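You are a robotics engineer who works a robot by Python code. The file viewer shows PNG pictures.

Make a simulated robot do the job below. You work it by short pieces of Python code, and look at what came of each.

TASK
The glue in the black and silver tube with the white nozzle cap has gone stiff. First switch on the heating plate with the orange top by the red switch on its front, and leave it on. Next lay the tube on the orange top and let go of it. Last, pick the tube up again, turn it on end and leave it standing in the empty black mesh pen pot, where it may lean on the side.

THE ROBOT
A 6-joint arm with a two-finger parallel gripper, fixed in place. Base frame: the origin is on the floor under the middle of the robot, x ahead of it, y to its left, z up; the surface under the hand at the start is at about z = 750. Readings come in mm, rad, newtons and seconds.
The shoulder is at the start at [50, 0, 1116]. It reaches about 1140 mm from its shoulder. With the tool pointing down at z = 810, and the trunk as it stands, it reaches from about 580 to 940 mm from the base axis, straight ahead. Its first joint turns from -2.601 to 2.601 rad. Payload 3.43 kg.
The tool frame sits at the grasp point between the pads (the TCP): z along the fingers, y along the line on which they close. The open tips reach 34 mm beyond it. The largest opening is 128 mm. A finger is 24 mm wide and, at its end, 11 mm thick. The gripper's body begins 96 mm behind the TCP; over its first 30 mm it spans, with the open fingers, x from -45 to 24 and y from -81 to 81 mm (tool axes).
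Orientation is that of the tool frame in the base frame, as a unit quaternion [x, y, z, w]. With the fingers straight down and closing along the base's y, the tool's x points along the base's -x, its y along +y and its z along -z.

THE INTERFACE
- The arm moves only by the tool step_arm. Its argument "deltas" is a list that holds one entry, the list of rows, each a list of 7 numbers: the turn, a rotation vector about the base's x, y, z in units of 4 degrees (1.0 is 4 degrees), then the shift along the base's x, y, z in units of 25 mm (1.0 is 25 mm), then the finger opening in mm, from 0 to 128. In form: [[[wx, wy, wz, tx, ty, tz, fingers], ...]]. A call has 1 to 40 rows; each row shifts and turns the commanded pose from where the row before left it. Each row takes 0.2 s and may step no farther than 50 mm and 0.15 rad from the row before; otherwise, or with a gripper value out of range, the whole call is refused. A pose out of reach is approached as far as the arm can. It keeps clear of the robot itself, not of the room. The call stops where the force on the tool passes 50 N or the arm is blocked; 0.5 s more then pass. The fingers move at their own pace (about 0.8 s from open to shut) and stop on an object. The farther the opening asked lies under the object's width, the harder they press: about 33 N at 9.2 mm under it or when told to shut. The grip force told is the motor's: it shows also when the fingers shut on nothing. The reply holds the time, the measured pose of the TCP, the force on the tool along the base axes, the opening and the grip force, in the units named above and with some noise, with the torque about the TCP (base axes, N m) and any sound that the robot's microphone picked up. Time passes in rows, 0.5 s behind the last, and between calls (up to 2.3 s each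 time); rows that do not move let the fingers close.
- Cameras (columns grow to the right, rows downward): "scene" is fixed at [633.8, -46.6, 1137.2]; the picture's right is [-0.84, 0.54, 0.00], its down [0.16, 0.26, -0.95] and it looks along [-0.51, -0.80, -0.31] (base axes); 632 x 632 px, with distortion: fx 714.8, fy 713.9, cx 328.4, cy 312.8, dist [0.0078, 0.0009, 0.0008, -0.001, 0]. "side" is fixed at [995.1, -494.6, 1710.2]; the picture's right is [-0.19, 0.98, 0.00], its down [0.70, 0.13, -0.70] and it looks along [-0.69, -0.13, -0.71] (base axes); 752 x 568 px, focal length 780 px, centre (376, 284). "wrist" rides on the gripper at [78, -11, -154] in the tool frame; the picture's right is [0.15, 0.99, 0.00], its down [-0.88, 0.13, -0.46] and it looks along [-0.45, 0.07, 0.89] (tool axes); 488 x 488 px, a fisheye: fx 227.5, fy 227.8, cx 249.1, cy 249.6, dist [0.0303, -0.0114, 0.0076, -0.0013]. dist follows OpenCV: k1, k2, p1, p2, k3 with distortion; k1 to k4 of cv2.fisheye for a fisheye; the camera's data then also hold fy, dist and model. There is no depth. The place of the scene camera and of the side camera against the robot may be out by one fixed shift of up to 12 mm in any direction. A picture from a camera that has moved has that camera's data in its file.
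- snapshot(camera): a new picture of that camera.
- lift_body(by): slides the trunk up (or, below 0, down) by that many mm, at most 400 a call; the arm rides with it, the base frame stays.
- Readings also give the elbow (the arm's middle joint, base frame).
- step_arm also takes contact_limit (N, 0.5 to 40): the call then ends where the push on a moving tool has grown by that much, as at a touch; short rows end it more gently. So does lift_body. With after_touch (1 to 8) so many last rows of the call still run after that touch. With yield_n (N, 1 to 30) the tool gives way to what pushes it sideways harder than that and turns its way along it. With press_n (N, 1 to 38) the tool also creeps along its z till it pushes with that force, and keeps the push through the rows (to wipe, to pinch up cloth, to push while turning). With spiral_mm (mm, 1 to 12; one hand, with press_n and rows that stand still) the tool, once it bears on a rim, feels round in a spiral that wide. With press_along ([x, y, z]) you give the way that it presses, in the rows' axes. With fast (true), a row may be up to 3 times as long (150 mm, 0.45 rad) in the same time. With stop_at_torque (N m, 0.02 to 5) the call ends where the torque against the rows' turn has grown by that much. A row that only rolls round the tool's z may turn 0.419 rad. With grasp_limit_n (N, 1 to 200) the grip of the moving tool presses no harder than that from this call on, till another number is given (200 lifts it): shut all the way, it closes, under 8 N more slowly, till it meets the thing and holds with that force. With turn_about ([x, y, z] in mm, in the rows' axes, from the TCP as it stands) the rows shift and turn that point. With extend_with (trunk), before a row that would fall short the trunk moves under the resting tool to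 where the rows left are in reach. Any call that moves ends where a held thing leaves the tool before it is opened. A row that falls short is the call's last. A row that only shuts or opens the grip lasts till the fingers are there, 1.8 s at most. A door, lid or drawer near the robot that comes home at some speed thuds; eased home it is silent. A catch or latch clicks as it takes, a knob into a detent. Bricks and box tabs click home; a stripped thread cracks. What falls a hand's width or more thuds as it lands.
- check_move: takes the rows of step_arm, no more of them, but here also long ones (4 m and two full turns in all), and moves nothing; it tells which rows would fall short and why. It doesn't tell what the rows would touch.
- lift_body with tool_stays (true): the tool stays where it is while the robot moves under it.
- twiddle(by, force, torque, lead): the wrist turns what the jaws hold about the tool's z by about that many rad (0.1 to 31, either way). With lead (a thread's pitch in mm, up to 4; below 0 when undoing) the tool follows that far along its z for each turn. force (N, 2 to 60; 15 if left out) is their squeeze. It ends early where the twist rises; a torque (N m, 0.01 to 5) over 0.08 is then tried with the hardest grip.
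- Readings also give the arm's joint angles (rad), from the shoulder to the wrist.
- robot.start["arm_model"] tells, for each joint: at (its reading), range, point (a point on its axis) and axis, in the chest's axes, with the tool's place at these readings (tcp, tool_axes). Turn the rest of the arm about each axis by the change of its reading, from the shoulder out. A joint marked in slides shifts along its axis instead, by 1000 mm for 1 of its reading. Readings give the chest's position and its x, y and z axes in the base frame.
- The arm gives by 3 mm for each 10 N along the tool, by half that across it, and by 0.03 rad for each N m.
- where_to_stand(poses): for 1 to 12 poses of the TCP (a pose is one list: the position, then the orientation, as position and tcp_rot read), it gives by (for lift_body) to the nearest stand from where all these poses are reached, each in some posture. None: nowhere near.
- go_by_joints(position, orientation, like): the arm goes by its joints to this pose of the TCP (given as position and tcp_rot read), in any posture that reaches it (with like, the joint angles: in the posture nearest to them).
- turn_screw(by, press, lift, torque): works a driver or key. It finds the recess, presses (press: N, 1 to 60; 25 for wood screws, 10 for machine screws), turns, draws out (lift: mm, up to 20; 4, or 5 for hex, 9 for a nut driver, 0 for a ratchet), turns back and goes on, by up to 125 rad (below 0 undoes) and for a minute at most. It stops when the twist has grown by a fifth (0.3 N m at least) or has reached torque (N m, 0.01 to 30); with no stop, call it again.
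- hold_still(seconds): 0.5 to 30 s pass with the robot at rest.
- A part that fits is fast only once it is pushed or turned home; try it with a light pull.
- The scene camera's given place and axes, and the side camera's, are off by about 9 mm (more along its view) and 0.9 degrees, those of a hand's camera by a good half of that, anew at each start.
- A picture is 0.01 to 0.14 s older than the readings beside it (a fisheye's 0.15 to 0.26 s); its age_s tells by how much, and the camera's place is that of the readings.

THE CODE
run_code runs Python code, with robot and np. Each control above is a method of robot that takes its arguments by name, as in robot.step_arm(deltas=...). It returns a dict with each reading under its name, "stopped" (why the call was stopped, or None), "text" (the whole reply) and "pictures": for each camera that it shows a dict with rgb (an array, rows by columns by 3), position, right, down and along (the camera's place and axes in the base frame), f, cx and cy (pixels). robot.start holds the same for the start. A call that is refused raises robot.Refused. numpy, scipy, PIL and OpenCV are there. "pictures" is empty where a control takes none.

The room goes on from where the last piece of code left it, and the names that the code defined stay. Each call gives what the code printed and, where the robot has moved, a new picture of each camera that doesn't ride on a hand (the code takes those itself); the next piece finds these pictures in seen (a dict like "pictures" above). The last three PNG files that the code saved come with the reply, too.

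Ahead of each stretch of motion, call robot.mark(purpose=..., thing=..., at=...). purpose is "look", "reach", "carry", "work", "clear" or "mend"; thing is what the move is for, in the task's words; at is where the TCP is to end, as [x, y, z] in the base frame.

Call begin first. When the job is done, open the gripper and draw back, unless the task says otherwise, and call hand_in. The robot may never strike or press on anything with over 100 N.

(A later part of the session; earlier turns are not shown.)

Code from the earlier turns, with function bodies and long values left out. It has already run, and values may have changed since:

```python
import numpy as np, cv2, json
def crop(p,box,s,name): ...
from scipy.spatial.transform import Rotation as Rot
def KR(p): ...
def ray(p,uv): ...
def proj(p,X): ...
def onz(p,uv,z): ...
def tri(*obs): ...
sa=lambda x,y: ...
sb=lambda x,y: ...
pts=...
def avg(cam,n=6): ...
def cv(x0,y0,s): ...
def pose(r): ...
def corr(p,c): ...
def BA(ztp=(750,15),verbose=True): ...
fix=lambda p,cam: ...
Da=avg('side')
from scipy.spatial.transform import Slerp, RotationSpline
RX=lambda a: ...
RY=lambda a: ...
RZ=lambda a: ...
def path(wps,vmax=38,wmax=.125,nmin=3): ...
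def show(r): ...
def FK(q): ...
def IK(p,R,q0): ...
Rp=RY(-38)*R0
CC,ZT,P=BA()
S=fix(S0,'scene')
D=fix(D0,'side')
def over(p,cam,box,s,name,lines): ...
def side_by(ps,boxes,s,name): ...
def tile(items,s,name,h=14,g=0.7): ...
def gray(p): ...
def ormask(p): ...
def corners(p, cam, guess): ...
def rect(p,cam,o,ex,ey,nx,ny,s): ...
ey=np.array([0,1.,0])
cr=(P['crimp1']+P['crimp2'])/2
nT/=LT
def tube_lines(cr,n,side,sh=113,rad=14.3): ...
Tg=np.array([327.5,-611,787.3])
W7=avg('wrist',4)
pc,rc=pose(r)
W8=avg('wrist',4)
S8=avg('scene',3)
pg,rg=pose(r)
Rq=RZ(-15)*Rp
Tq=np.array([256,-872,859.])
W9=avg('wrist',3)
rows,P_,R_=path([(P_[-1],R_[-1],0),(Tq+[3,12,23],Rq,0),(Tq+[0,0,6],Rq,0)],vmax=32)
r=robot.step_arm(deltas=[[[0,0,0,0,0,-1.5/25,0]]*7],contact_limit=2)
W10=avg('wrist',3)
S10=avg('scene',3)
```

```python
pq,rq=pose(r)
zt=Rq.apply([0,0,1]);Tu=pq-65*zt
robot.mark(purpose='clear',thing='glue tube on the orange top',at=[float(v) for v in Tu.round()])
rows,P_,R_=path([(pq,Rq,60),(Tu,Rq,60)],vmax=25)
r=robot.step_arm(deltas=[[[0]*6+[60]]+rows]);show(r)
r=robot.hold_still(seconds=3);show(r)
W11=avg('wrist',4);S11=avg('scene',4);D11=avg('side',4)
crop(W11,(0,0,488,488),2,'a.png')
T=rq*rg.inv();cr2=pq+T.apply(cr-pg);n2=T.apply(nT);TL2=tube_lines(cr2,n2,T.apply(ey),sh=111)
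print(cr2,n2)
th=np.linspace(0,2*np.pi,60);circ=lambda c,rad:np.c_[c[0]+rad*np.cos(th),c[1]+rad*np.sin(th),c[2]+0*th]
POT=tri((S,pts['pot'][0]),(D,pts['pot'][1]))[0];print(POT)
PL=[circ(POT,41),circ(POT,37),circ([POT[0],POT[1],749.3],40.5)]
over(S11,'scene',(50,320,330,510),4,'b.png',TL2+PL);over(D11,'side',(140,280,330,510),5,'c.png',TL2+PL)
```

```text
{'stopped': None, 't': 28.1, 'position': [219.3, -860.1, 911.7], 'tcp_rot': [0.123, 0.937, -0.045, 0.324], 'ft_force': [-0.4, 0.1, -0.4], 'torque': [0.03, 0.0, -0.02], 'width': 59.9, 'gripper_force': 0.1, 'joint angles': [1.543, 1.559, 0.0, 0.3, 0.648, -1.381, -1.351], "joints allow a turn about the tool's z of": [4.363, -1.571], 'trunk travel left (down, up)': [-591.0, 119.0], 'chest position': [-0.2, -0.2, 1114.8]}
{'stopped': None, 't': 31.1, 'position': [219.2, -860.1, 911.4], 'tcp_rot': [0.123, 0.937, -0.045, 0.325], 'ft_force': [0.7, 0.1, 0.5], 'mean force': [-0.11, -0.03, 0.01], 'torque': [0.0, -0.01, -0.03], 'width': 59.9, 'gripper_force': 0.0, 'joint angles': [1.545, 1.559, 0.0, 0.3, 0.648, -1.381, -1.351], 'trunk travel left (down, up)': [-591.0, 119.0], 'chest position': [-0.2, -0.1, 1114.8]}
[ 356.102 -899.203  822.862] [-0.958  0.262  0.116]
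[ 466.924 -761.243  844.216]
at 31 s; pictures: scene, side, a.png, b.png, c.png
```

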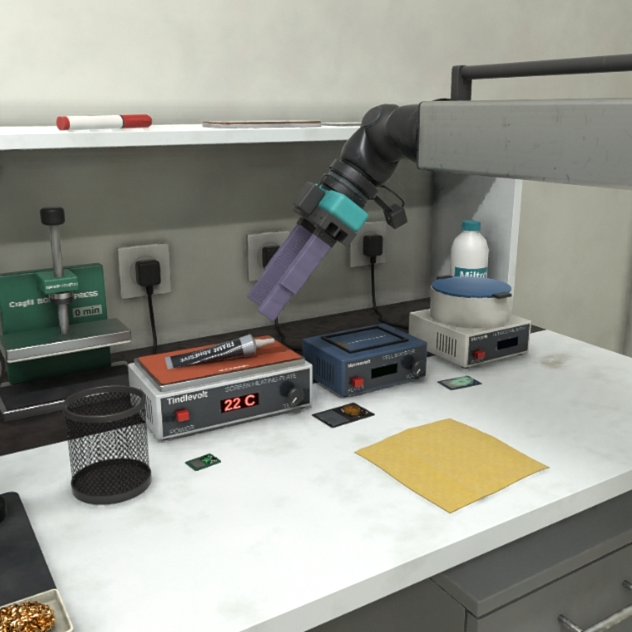

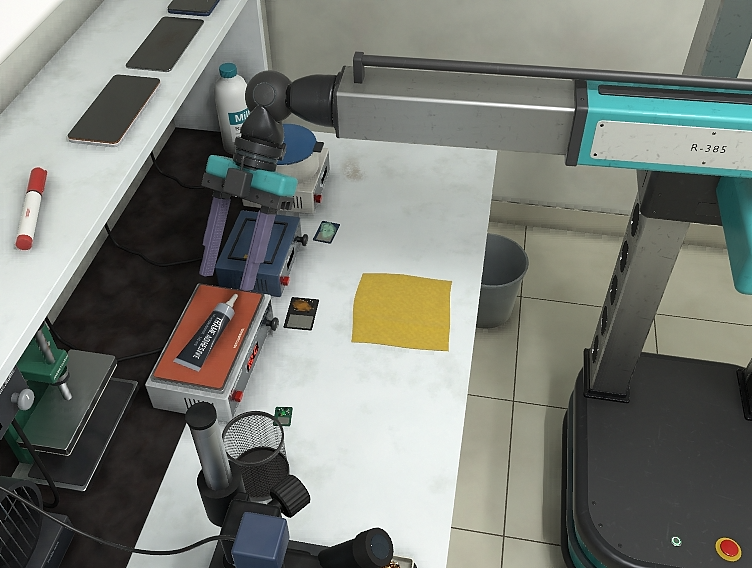

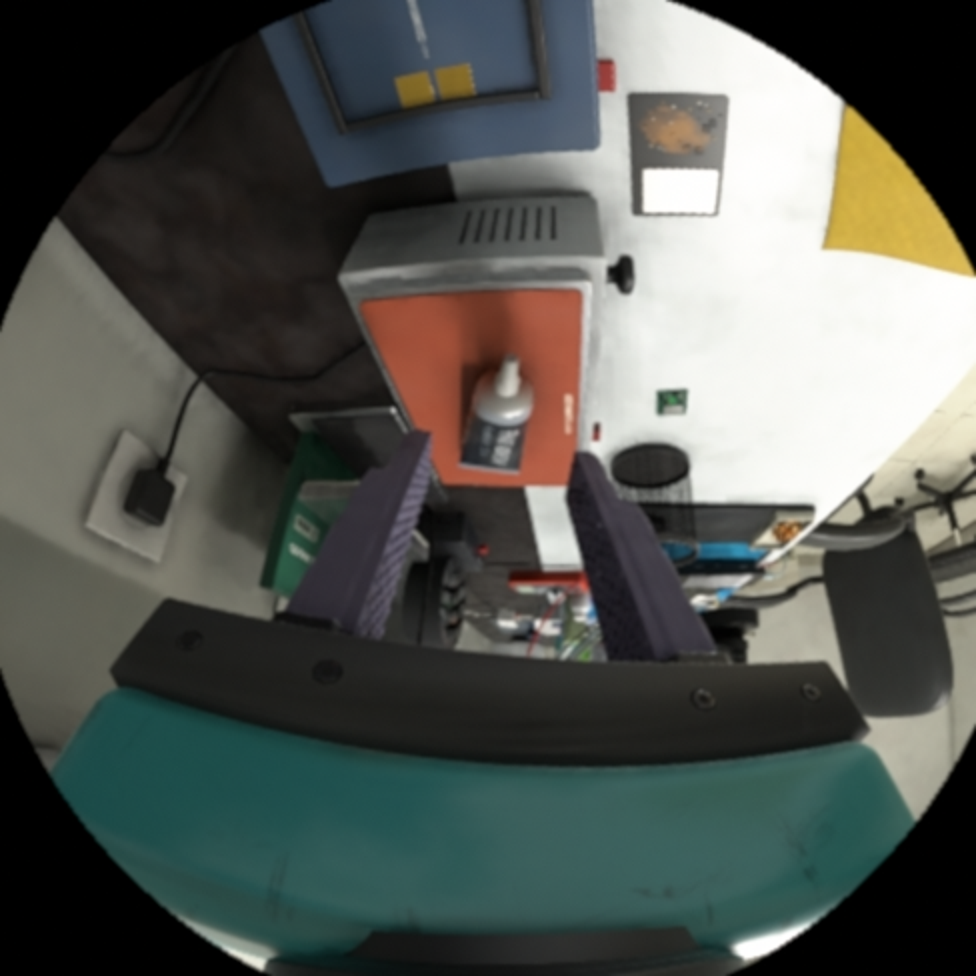

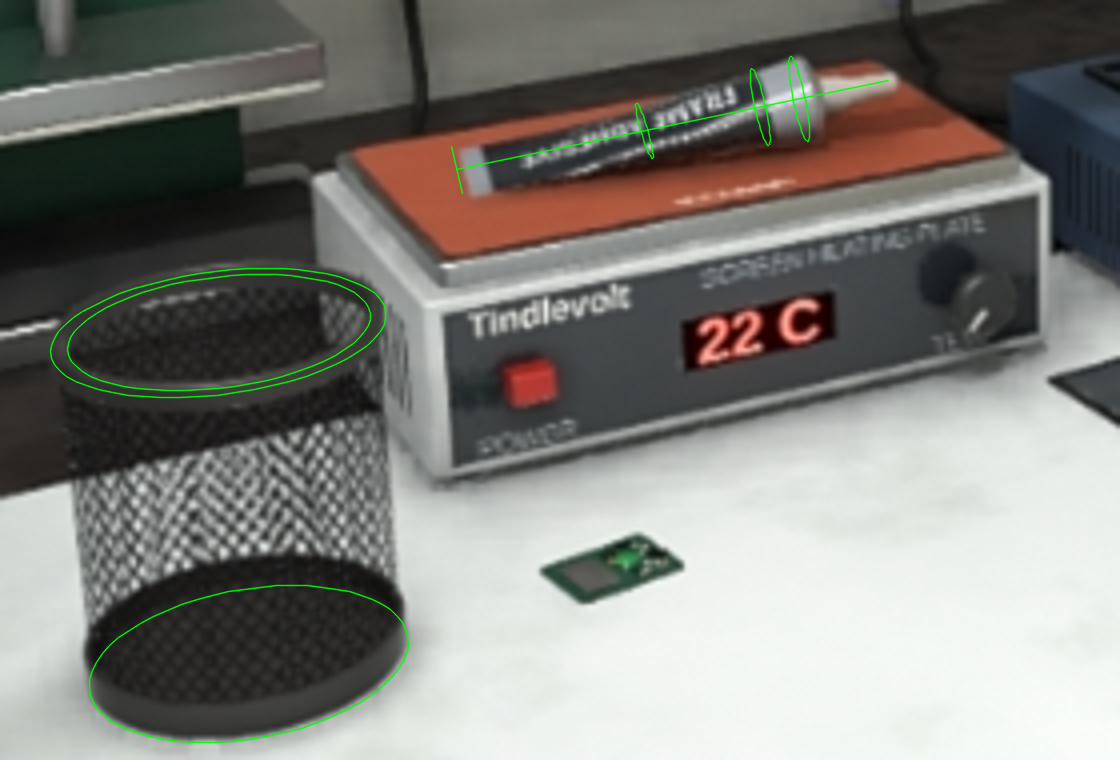

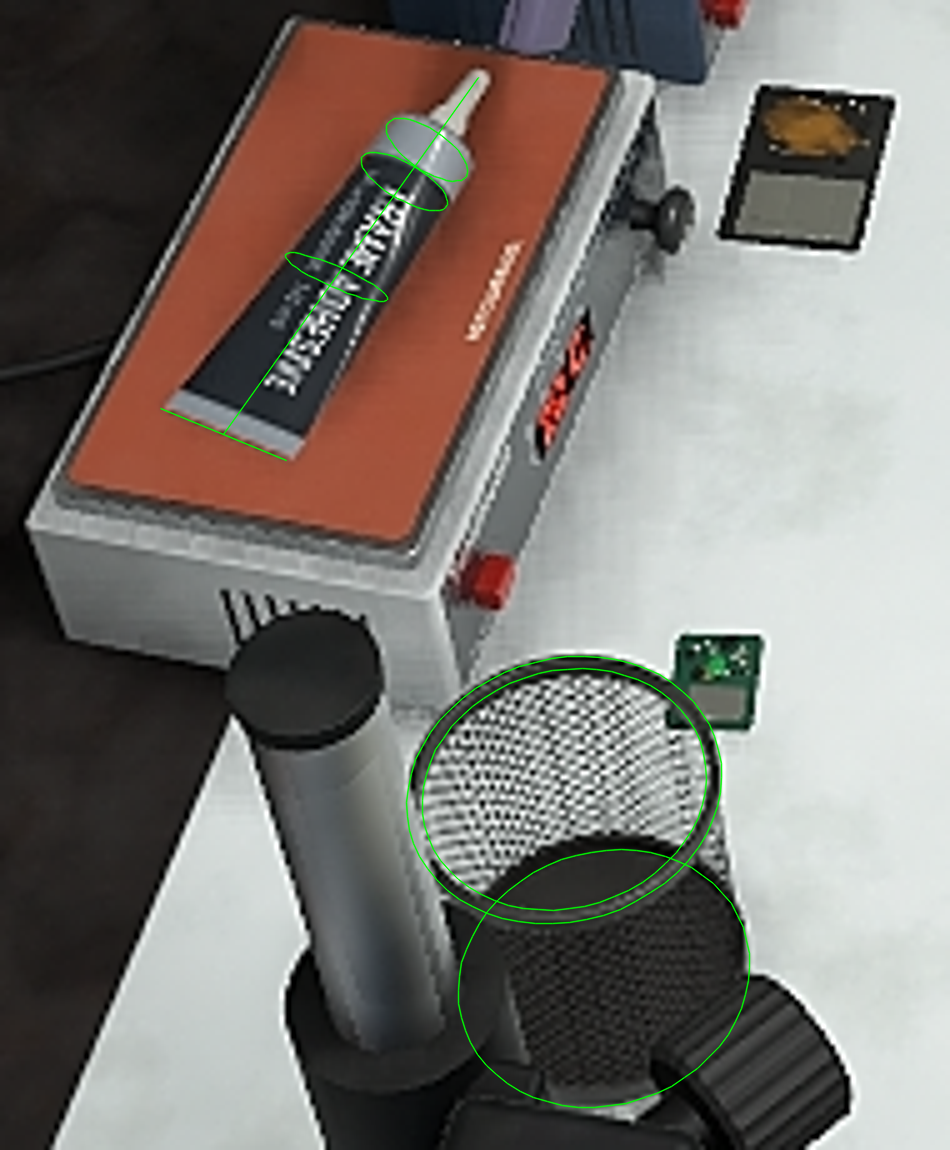

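```python
pc,rc=pose(r)
hn=np.array([-0.9659,0.2588,0])
Tg2=pq+hn*14.5+[0,0.5,-1.2]
robot.mark(purpose='reach',thing='glue tube on the orange top',at=[float(v) for v in Tg2.round()])
rows,P_,R_=path([(pc,Rq,60),(Tg2,Rq,46)],vmax=25)
r=robot.step_arm(deltas=[rows]);show(r)
r=robot.step_arm(deltas=[[[0]*7]],grasp_limit_n=24);show(r)
pg2,rg2=pose(r)
W12=avg('wrist',4);S12=avg('scene',3);side_by([W10,W12],[(190,160,310,290)]*2,5,'a.png');crop(S12,(120,290,330,440),6,'b.png')
cr2b=cr2+hn*2+[0,0,-.7]
crT=rg2.inv().apply(cr2b-pg2);nTt=rg2.inv().apply(n2);print(crT,nTt)
Rf=RZ(100)*RY(76)*Rp
POT=np.array([466.5,-761,846.])
off=Rf.apply([-11,0,33.5]);Tf=np.r_[POT[:2]-off[:2],752-Rf.apply(crT)[2]]
print('Tf',Tf,'crimp',Tf+Rf.apply(crT),'n',Rf.apply(nTt),'corner',Tf+off)
sl=Slerp([0,1],Rot.concatenate([Rq,Rf]))
Th=Tf+[0,0,118]
wps=[(pg2,Rq,0),(pg2+[3,10,40],Rq,0),([335,-790,970],sl(.45),0),(Th,Rf,0)]
rows,P_,R_=path(wps,vmax=32,wmax=.12)
print(len(rows),robot.check_move(deltas=[rows])['text'])
q=np.array(r['joint angles'])
for i in range(0,len(rows)+1,2):
    q=IK(P_[i],R_[i],q);print(P_[i].round(),'crimp',(P_[i]+R_[i].apply(crT)).round(),'wrist',(P_[i]+R_[i].apply([0,0,-246])).round(),'cam',(P_[i]+R_[i].apply([78,-11,-154])).round(),q[4:].round(2))
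```

```text
{'stopped': None, 't': 32.8, 'position': [243.7, -869.1, 859.5], 'tcp_rot': [0.123, 0.938, -0.041, 0.323], 'ft_force': [-0.1, -0.5, 0.4], 'torque': [0.01, 0.01, -0.02], 'width': 47.1, 'gripper_force': 0.2, 'joint angles': [1.513, 1.496, 0.0, 0.314, 0.649, -1.318, -1.363], "joints allow a turn about the tool's z of": [4.363, -1.571], 'trunk travel left (down, up)': [-591.0, 119.0], 'chest position': [-0.2, -0.2, 1114.8]}
{'stopped': None, 't': 34.5, 'position': [242.3, -868.9, 858.9], 'tcp_rot': [0.123, 0.937, -0.042, 0.323], 'ft_force': [-0.1, 0.0, 0.7], 'mean force': [0.11, -0.15, 0.61], 'torque': [-0.02, -0.04, 0.03], 'width': 31.4, 'gripper_force': 19.7, 'joint angles': [1.515, 1.496, 0.0, 0.314, 0.651, -1.319, -1.363], "joints allow a turn about the tool's z of": [4.363, -1.571], 'trunk travel left (down, up)': [-591.0, 119.0], 'chest position': [-0.2, -0.1, 1114.7]}
[-68.548   0.04  100.264] [ 0.711  0.006 -0.703]
Tf [ 464.424 -749.225  873.212] crimp [ 465.724 -756.827  752.   ] n [ 0.016 -0.126  0.992] corner [ 466.5   -761.     840.041]
24 every row is in reach
[ 242. -869.  859.] crimp [ 354. -899.  822.] wrist [  96. -830. 1053.] cam [  89. -839.  932.] [ 0.65 -1.32 -1.36]
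[ 244. -863.  884.] crimp [ 355. -893.  847.] wrist [  97. -824. 1078.] cam [  90. -834.  957.] [ 0.64 -1.34 -1.34]
[ 251. -849.  916.] crimp [ 363. -870.  873.] wrist [ 115. -812. 1117.] cam [ 101. -830.  999.] [ 0.58 -1.38 -1.42]
[ 269. -832.  937.] crimp [ 377. -839.  883.] wrist [ 150. -794. 1150.] cam [ 127. -828. 1036.] [ 0.48 -1.4  -1.56]
[ 292. -815.  953.] crimp [ 393. -811.  887.] wrist [ 192. -773. 1174.] cam [ 162. -823. 1068.] [ 0.38 -1.4  -1.69]
[ 316. -800.  964.] crimp [ 408. -787.  885.] wrist [ 234. -749. 1190.] cam [ 203. -815. 1094.] [ 0.28 -1.38 -1.83]
[ 340. -788.  971.] crimp [ 419. -769.  881.] wrist [ 274. -726. 1200.] cam [ 245. -807. 1115.] [ 0.18 -1.35 -1.97]
[ 362. -778.  977.] crimp [ 427. -757.  877.] wrist [ 312. -701. 1206.] cam [ 288. -795. 1133.] [ 0.09 -1.32 -2.1 ]
[ 385. -769.  983.] crimp [ 434. -750.  873.] wrist [ 347. -676. 1207.] cam [ 332. -780. 1147.] [-0.01 -1.27 -2.24]
[ 409. -761.  987.] crimp [ 442. -747.  871.] wrist [ 379. -650. 1204.] cam [ 377. -761. 1157.] [-0.1  -1.22 -2.38]
[ 434. -754.  990.] crimp [ 452. -749.  870.] wrist [ 408. -626. 1198.] cam [ 420. -741. 1162.] [-0.19 -1.15 -2.51]
[ 457. -750.  991.] crimp [ 462. -754.  870.] wrist [ 431. -606. 1189.] cam [ 457. -721. 1162.] [-0.26 -1.09 -2.64]
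[ 464. -749.  991.] crimp [ 466. -757.  870.] wrist [ 438. -600. 1185.] cam [ 469. -714. 1161.] [-0.28 -1.06 -2.68]
at 35 s; pictures: scene, side, a.png, b.png
```

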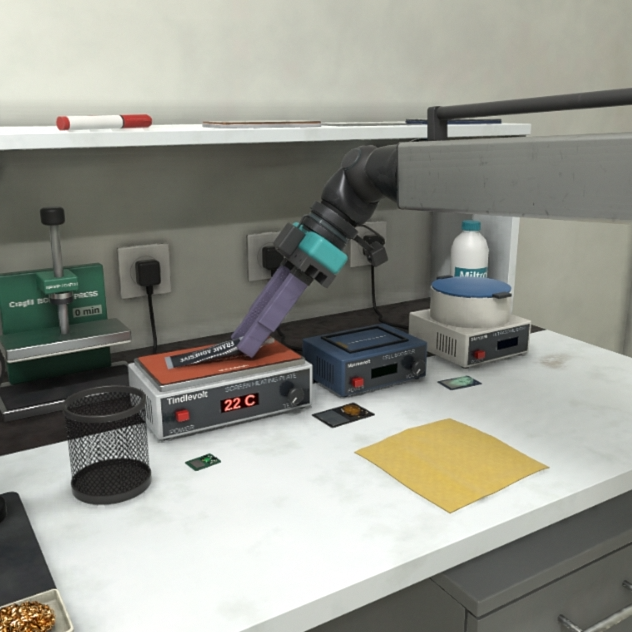

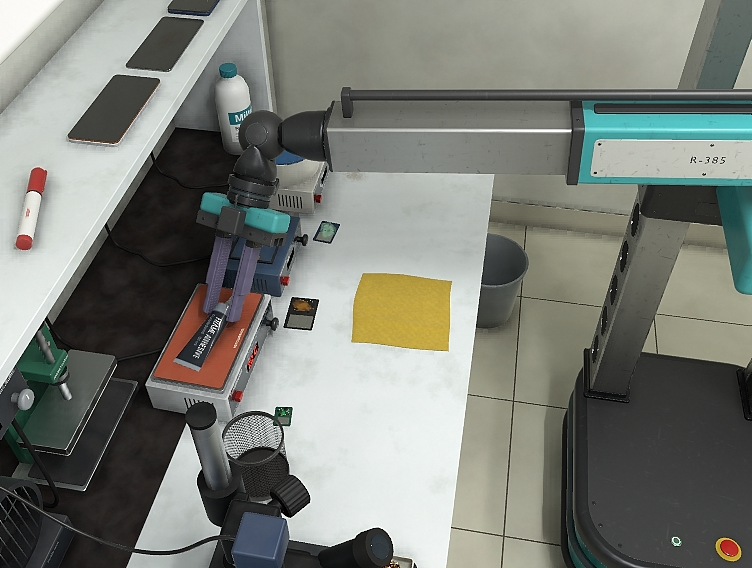

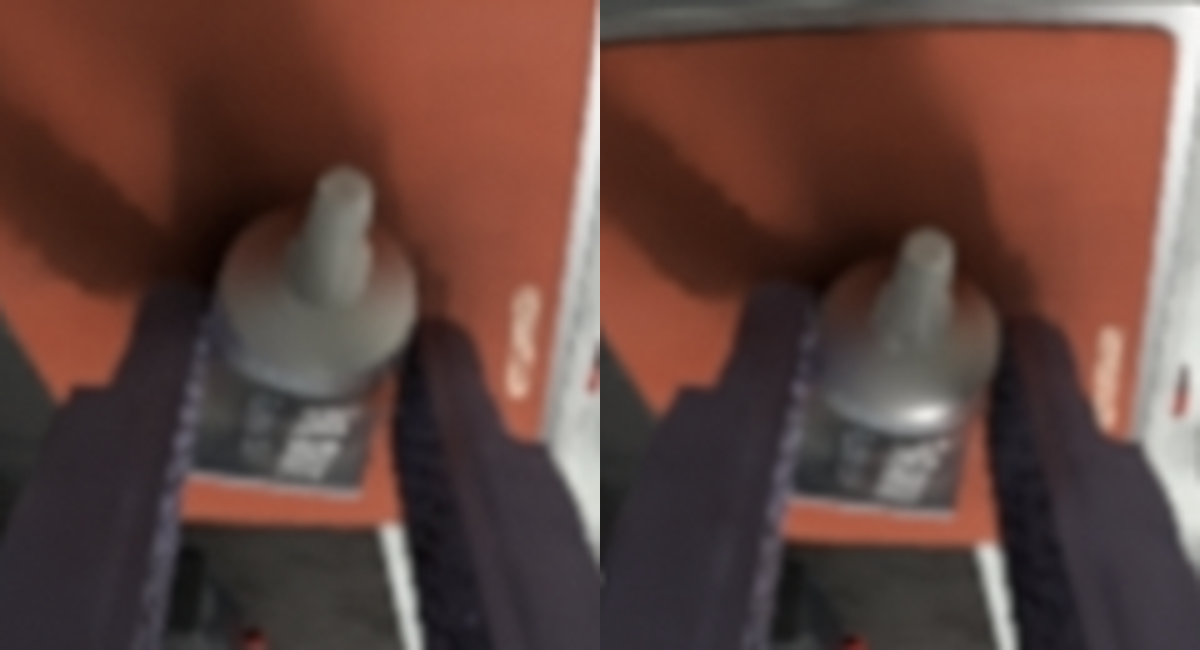

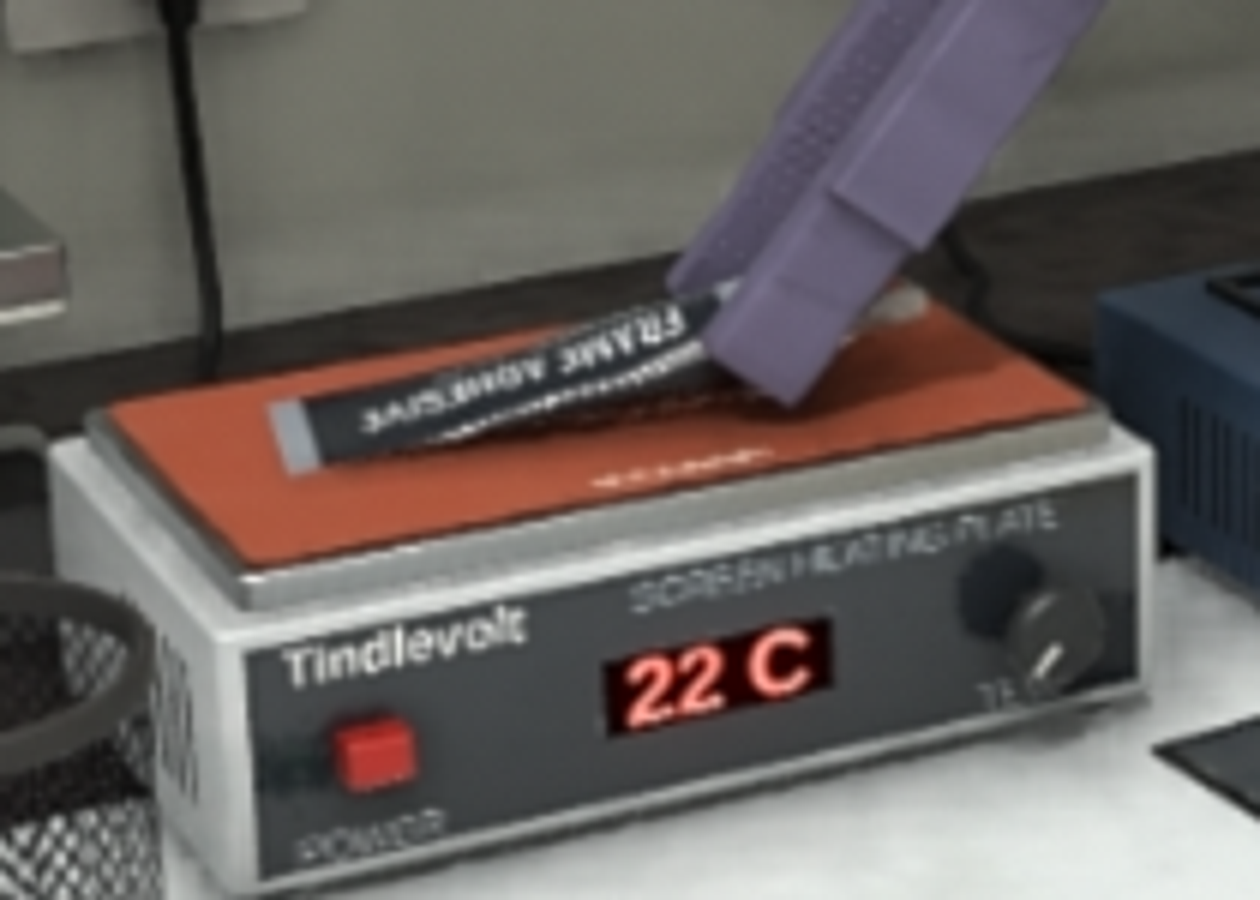

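```python
body=np.array([[a,b,c] for a in(-45,24) for b in(-81,81) for c in(-96,-150)])
um=min(proj(S,p+R.apply(body))[:,0].min() for p,R in list(zip(P_,R_))+[(Tf,Rf)]);print('leftmost column of the hand in the scene picture',um)
assert um>5
robot.mark(purpose='carry',thing='glue tube into the black mesh pen pot',at=[float(v) for v in Tf.round()])
r=robot.step_arm(deltas=[rows]);print(r['text'])
pc,rc=pose(r)
W13=avg('wrist',4);S13=avg('scene',4);D13=avg('side',4)
TL3=tube_lines(pc+rc.apply(crT),rc.apply(nTt),rc.apply(ey),sh=111)
PL=[circ(POT,41),circ(POT,36.5),circ([POT[0],POT[1],752],38)]
over(W13,'wrist',(150,130,350,330),5,'a.png',TL3+PL);over(S13,'scene',(20,220,220,510),4,'b.png',TL3+PL);over(D13,'side',(170,310,330,510),5,'c.png',TL3+PL)
```

```text
leftmost column of the hand in the scene picture 14.58145793307176
t: 39.7
position: [465.7, -748.5, 990.8]
tcp_rot: [0.725, -0.607, 0.249, 0.207]
ft_force: [-0.2, -0.2, -0.1]
torque: [0.01, -0.01, -0.04]
width: 31.4
gripper_force: 19.9
joint angles: [0.995, 1.669, 0.0, 0.199, -0.276, -1.061, -2.683]
elbow: [385.1, -517.8, 1177.0]
joints allow a turn about the tool's z of: [5.585, -0.175]
trunk travel left (down, up): [-591.0, 119.0]
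chest position: [-0.1, -0.1, 1114.8]
chest axes: [[1.0, 0.0, 0.0001], [0.0, 1.0, 0.0], [-0.0001, 0.0, 1.0]]
at 40 s; pictures: scene, side, a.png, b.png, c.png
```

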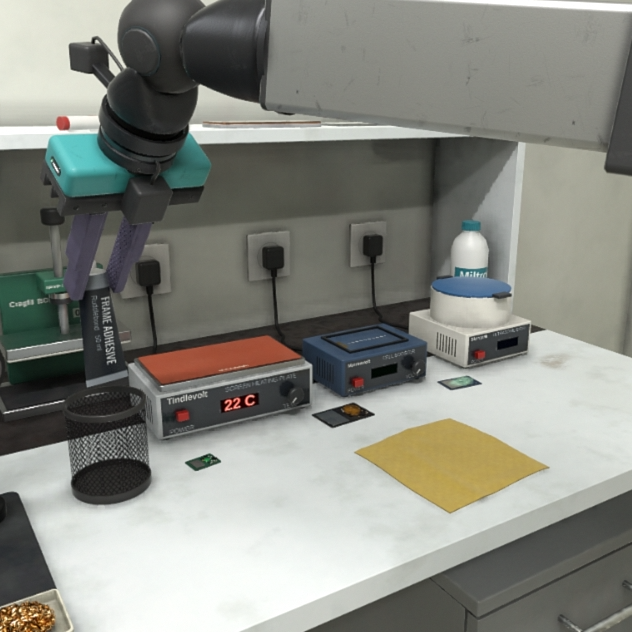

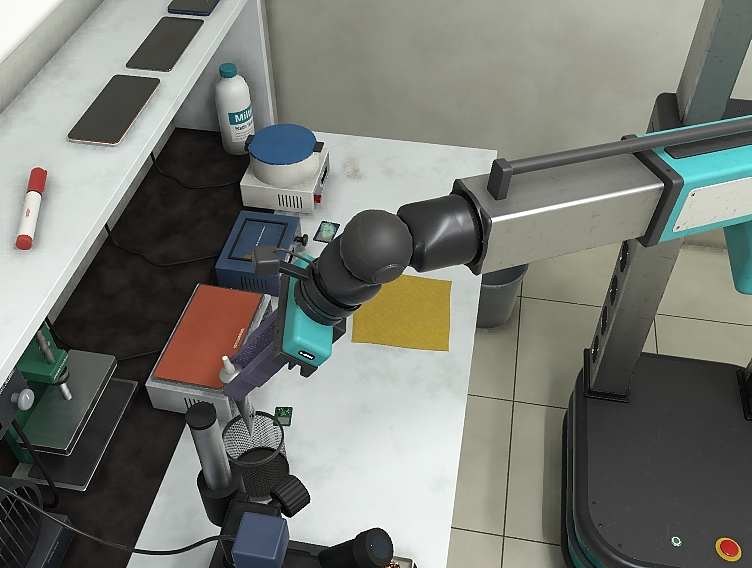

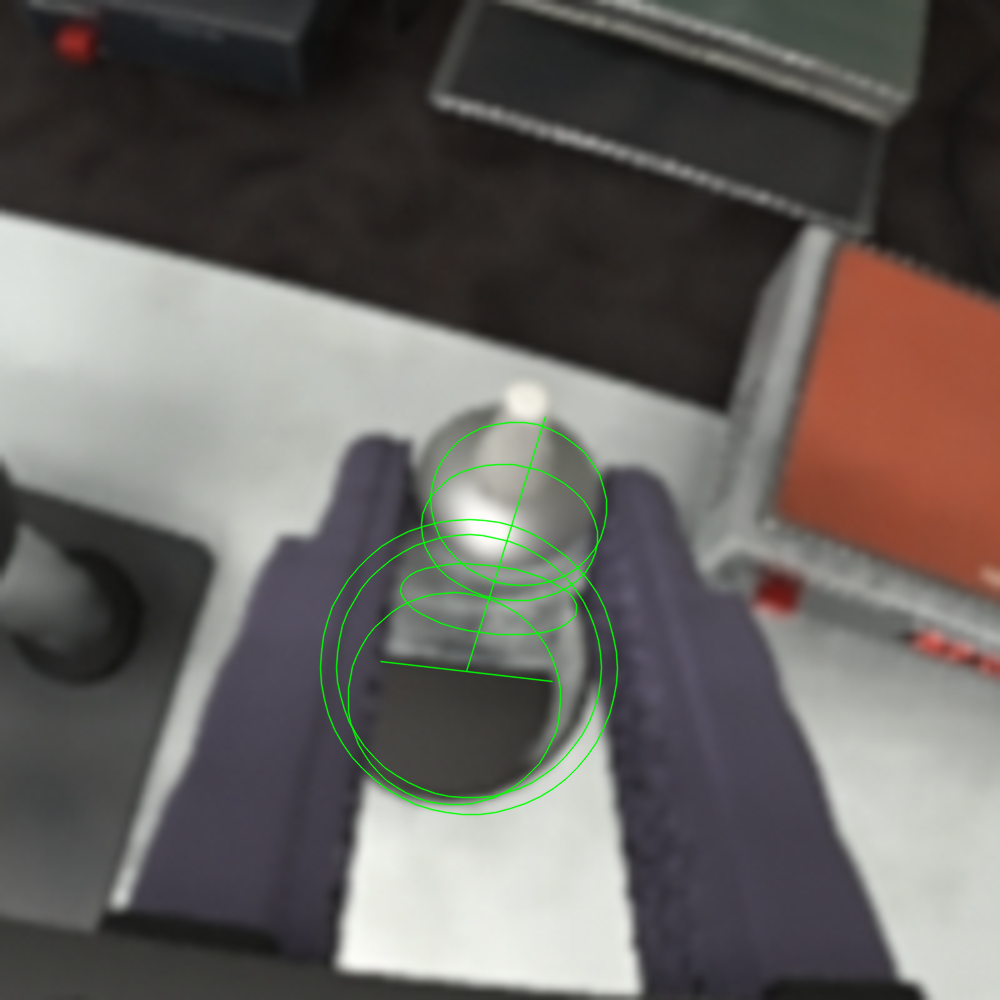

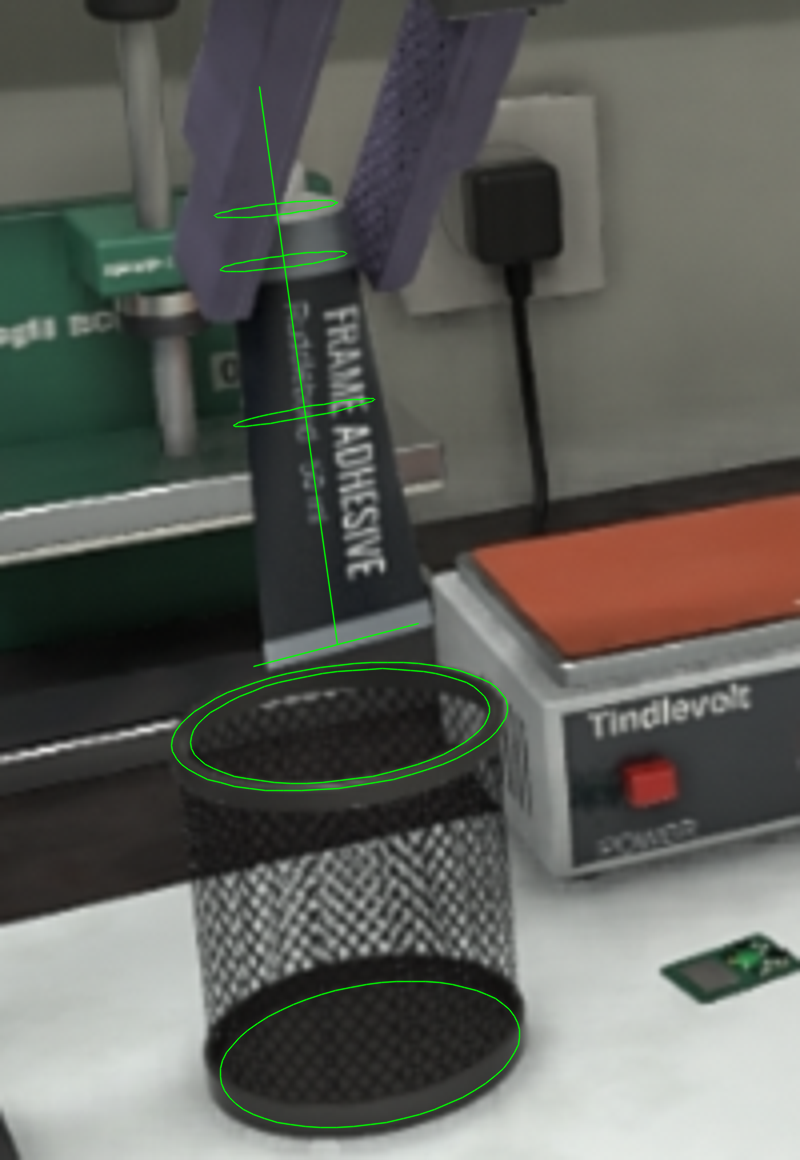

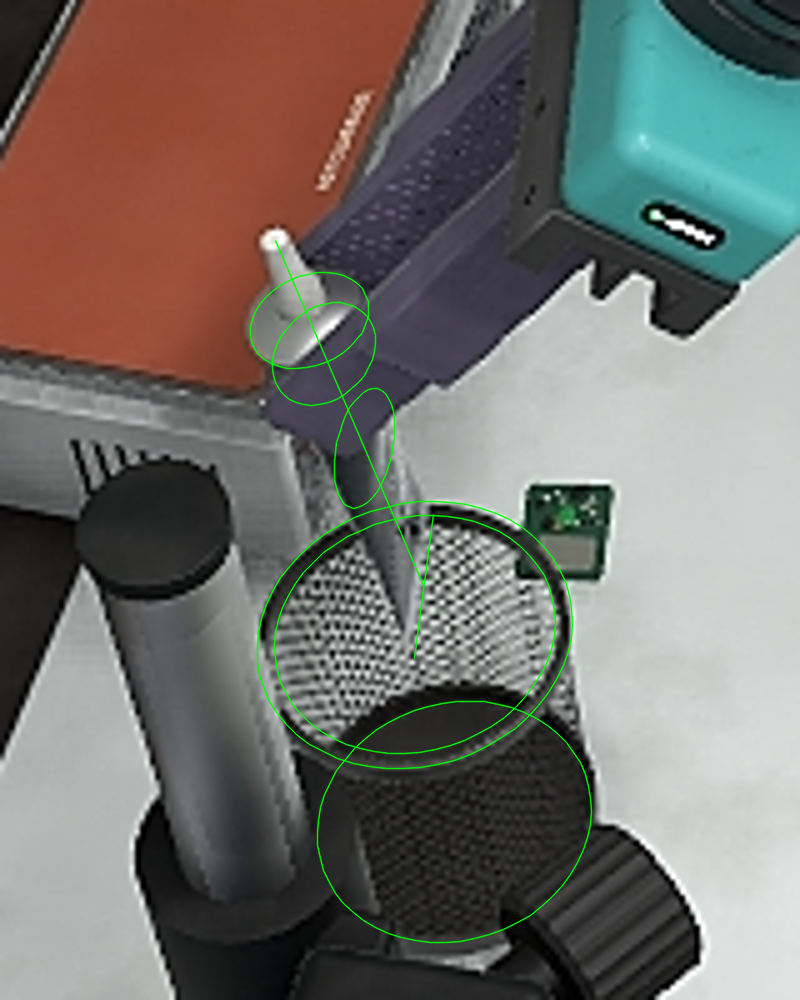

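```python
Tf2=Tf+[1.8,0,0]
rows,P_,R_=path([(pc,Rf,0),(Tf2+[0,0,13],Rf,0)],vmax=25)
r=robot.step_arm(deltas=[rows]);show(r)
pc,rc=pose(r)
r=robot.step_arm(deltas=[[[0,0,0,0,0,-2/25,0]]*9],contact_limit=2);print(r['text'])
pc,rc=pose(r);print('crimp',pc+rc.apply(crT))
W14=avg('wrist',4);S14=avg('scene',4);D14=avg('side',4)
crop(W14,(160,150,340,330),5,'a.png');crop(S14,(40,330,190,510),6,'b.png');crop(D14,(200,380,320,510),7,'c.png')
```

```text
{'stopped': None, 't': 41.7, 'position': [466.3, -751.1, 887.7], 'tcp_rot': [0.725, -0.608, 0.25, 0.207], 'ft_force': [0.3, -0.2, -1.2], 'torque': [0.02, 0.0, -0.04], 'width': 31.4, 'gripper_force': 19.5, 'joint angles': [0.997, 1.522, 0.0, 0.197, -0.302, -0.923, -2.632], "joints allow a turn about the tool's z of": [5.585, -0.349], 'trunk travel left (down, up)': [-591.0, 119.0], 'chest position': [-0.1, -0.2, 1114.8]}
t: 43.6
position: [465.0, -750.6, 877.0]
tcp_rot: [0.725, -0.608, 0.25, 0.207]
ft_force: [-0.6, -0.4, 1.3]
torque: [0.01, -0.03, 0.0]
width: 31.4
gripper_force: 19.3
joint angles: [0.997, 1.51, 0.0, 0.197, -0.304, -0.909, -2.628]
elbow: [382.3, -516.2, 1077.8]
joints allow a turn about the tool's z of: [5.585, -0.349]
trunk travel left (down, up): [-591.0, 119.0]
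chest position: [-0.2, -0.1, 1114.7]
chest axes: [[1.0, 0.0, 0.0002], [0.0, 1.0, 0.0], [-0.0002, 0.0, 1.0]]
stopped in row 7: the force on the tool changed by as much as was asked; the commanded pose now lies on the row's line, as far along as the tool got
crimp [ 466.724 -757.84   755.771]
at 44 s; pictures: scene, side, a.png, b.png, c.png
```

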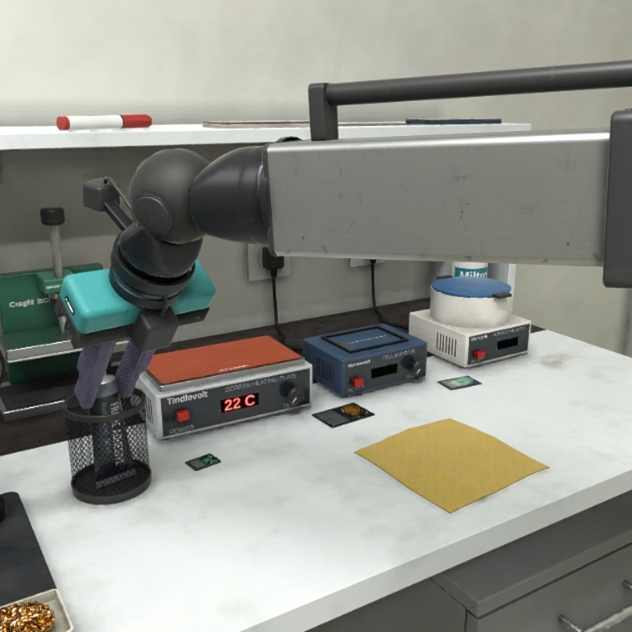

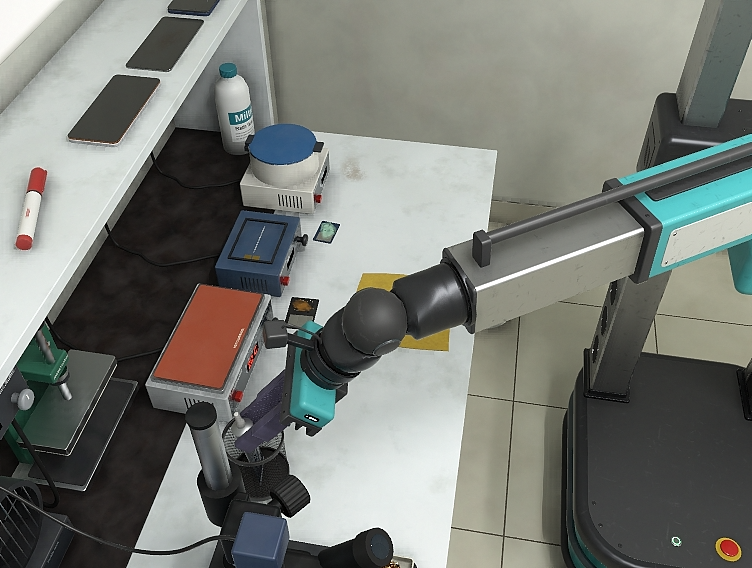

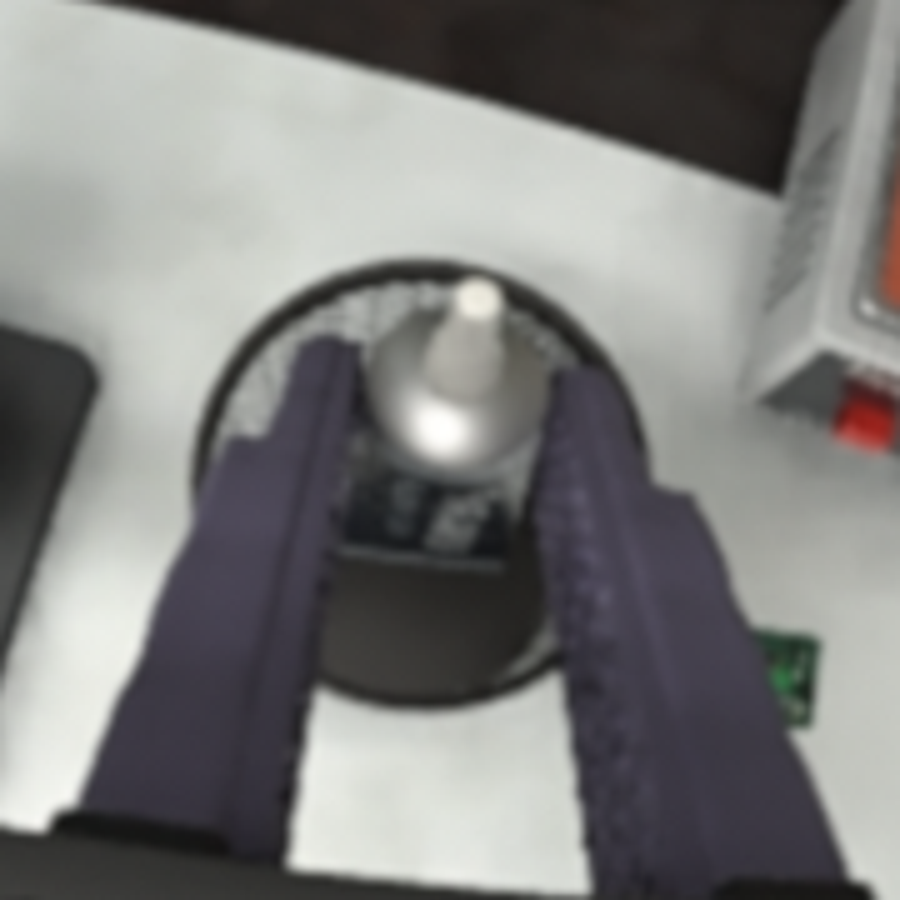

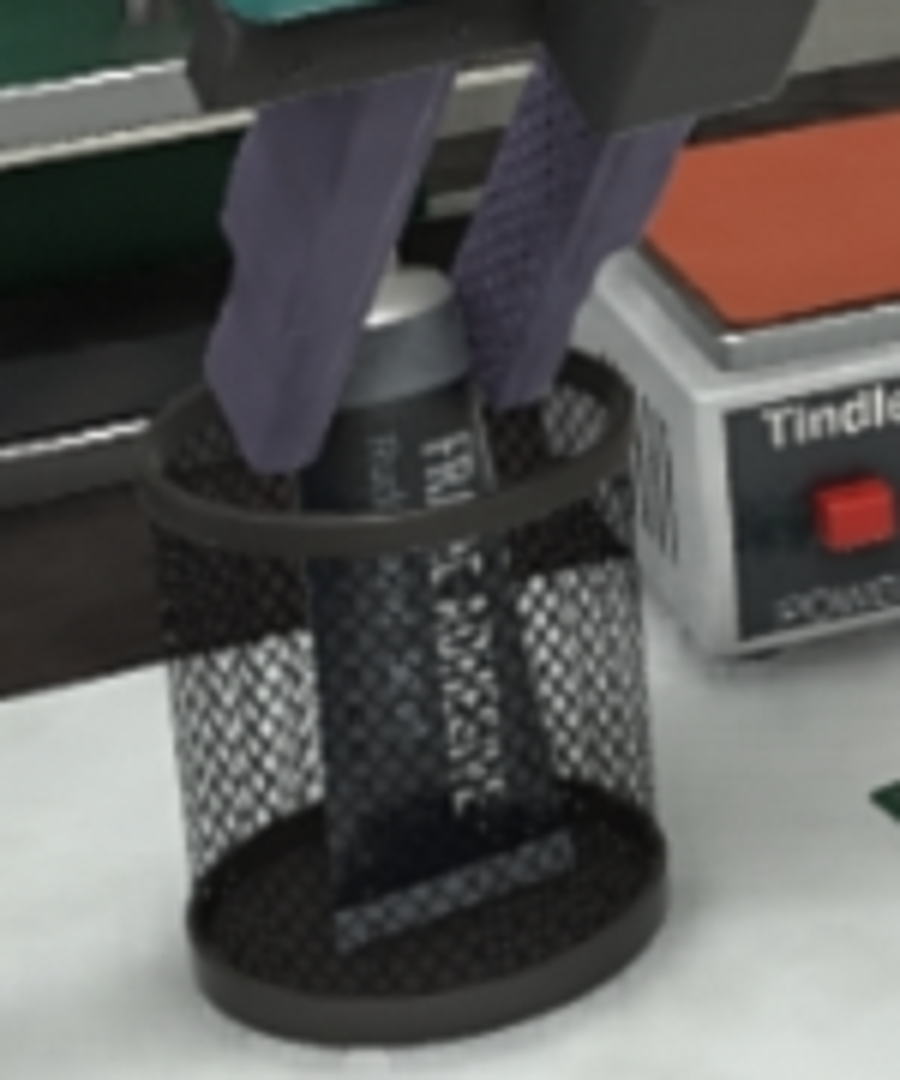

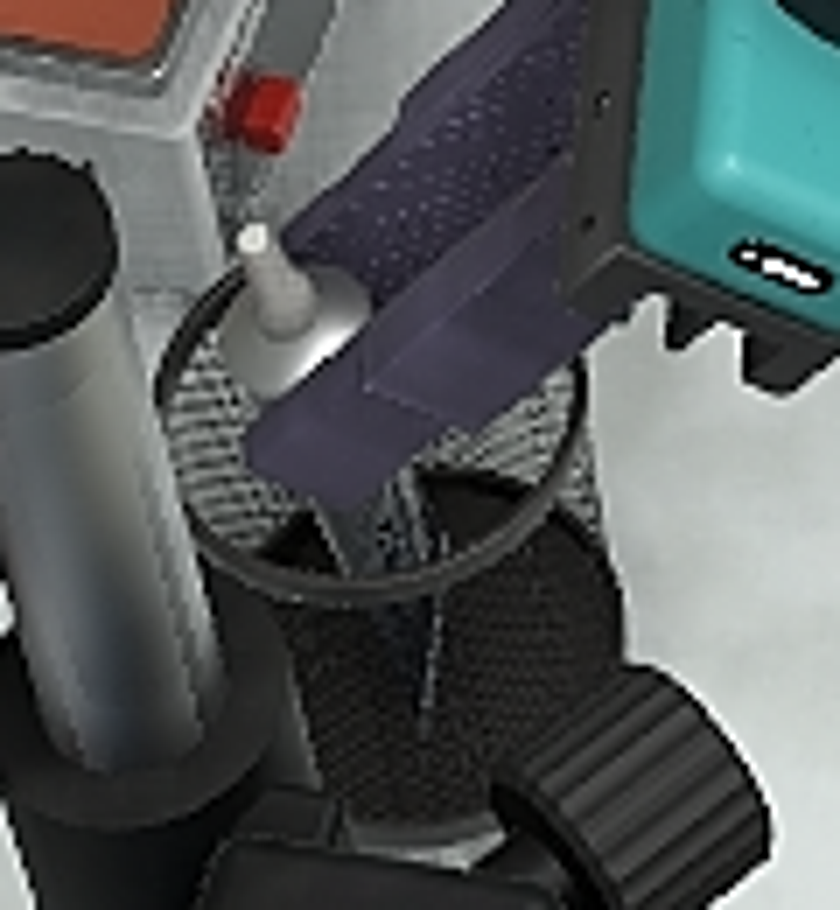

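```python
zt=Rf.apply([0,0,1]);Te=pc-130*zt+[-25,0,0]
robot.mark(purpose='clear',thing='glue tube in the black mesh pen pot',at=[float(v) for v in Te.round()])
rows,P_,R_=path([(pc,Rf,39),(pc-22*zt,Rf,40),(Te,Rf,90)],vmax=28)
r=robot.step_arm(deltas=[[[0]*6+[39]]*2+rows]);print(r['text'])
W15=avg('wrist',4);S15=avg('scene',4);D15=avg('side',4)
crop(W15,(0,0,488,488),2,'a.png');crop(S15,(40,320,340,520),4,'b.png');side_by([Da,D15],[(140,270,320,510)]*2,4,'c.png')
```

```text
t: 47.2
position: [427.5, -671.7, 979.0]
tcp_rot: [0.725, -0.607, 0.25, 0.206]
ft_force: [0.4, 0.0, 0.6]
torque: [0.0, 0.02, 0.01]
width: 91.1
gripper_force: 0.1
joint angles: [0.981, 1.663, 0.0, 0.112, -0.286, -1.061, -2.663]
elbow: [347.0, -441.8, 1165.4]
joints allow a turn about the tool's z of: [5.585, -0.349]
trunk travel left (down, up): [-591.0, 119.0]
chest position: [-0.1, -0.1, 1114.8]
chest axes: [[1.0, 0.0, 0.0001], [0.0, 1.0, 0.0], [-0.0001, 0.0, 1.0]]
at 47 s; pictures: scene, side, a.png, b.png, c.png
```

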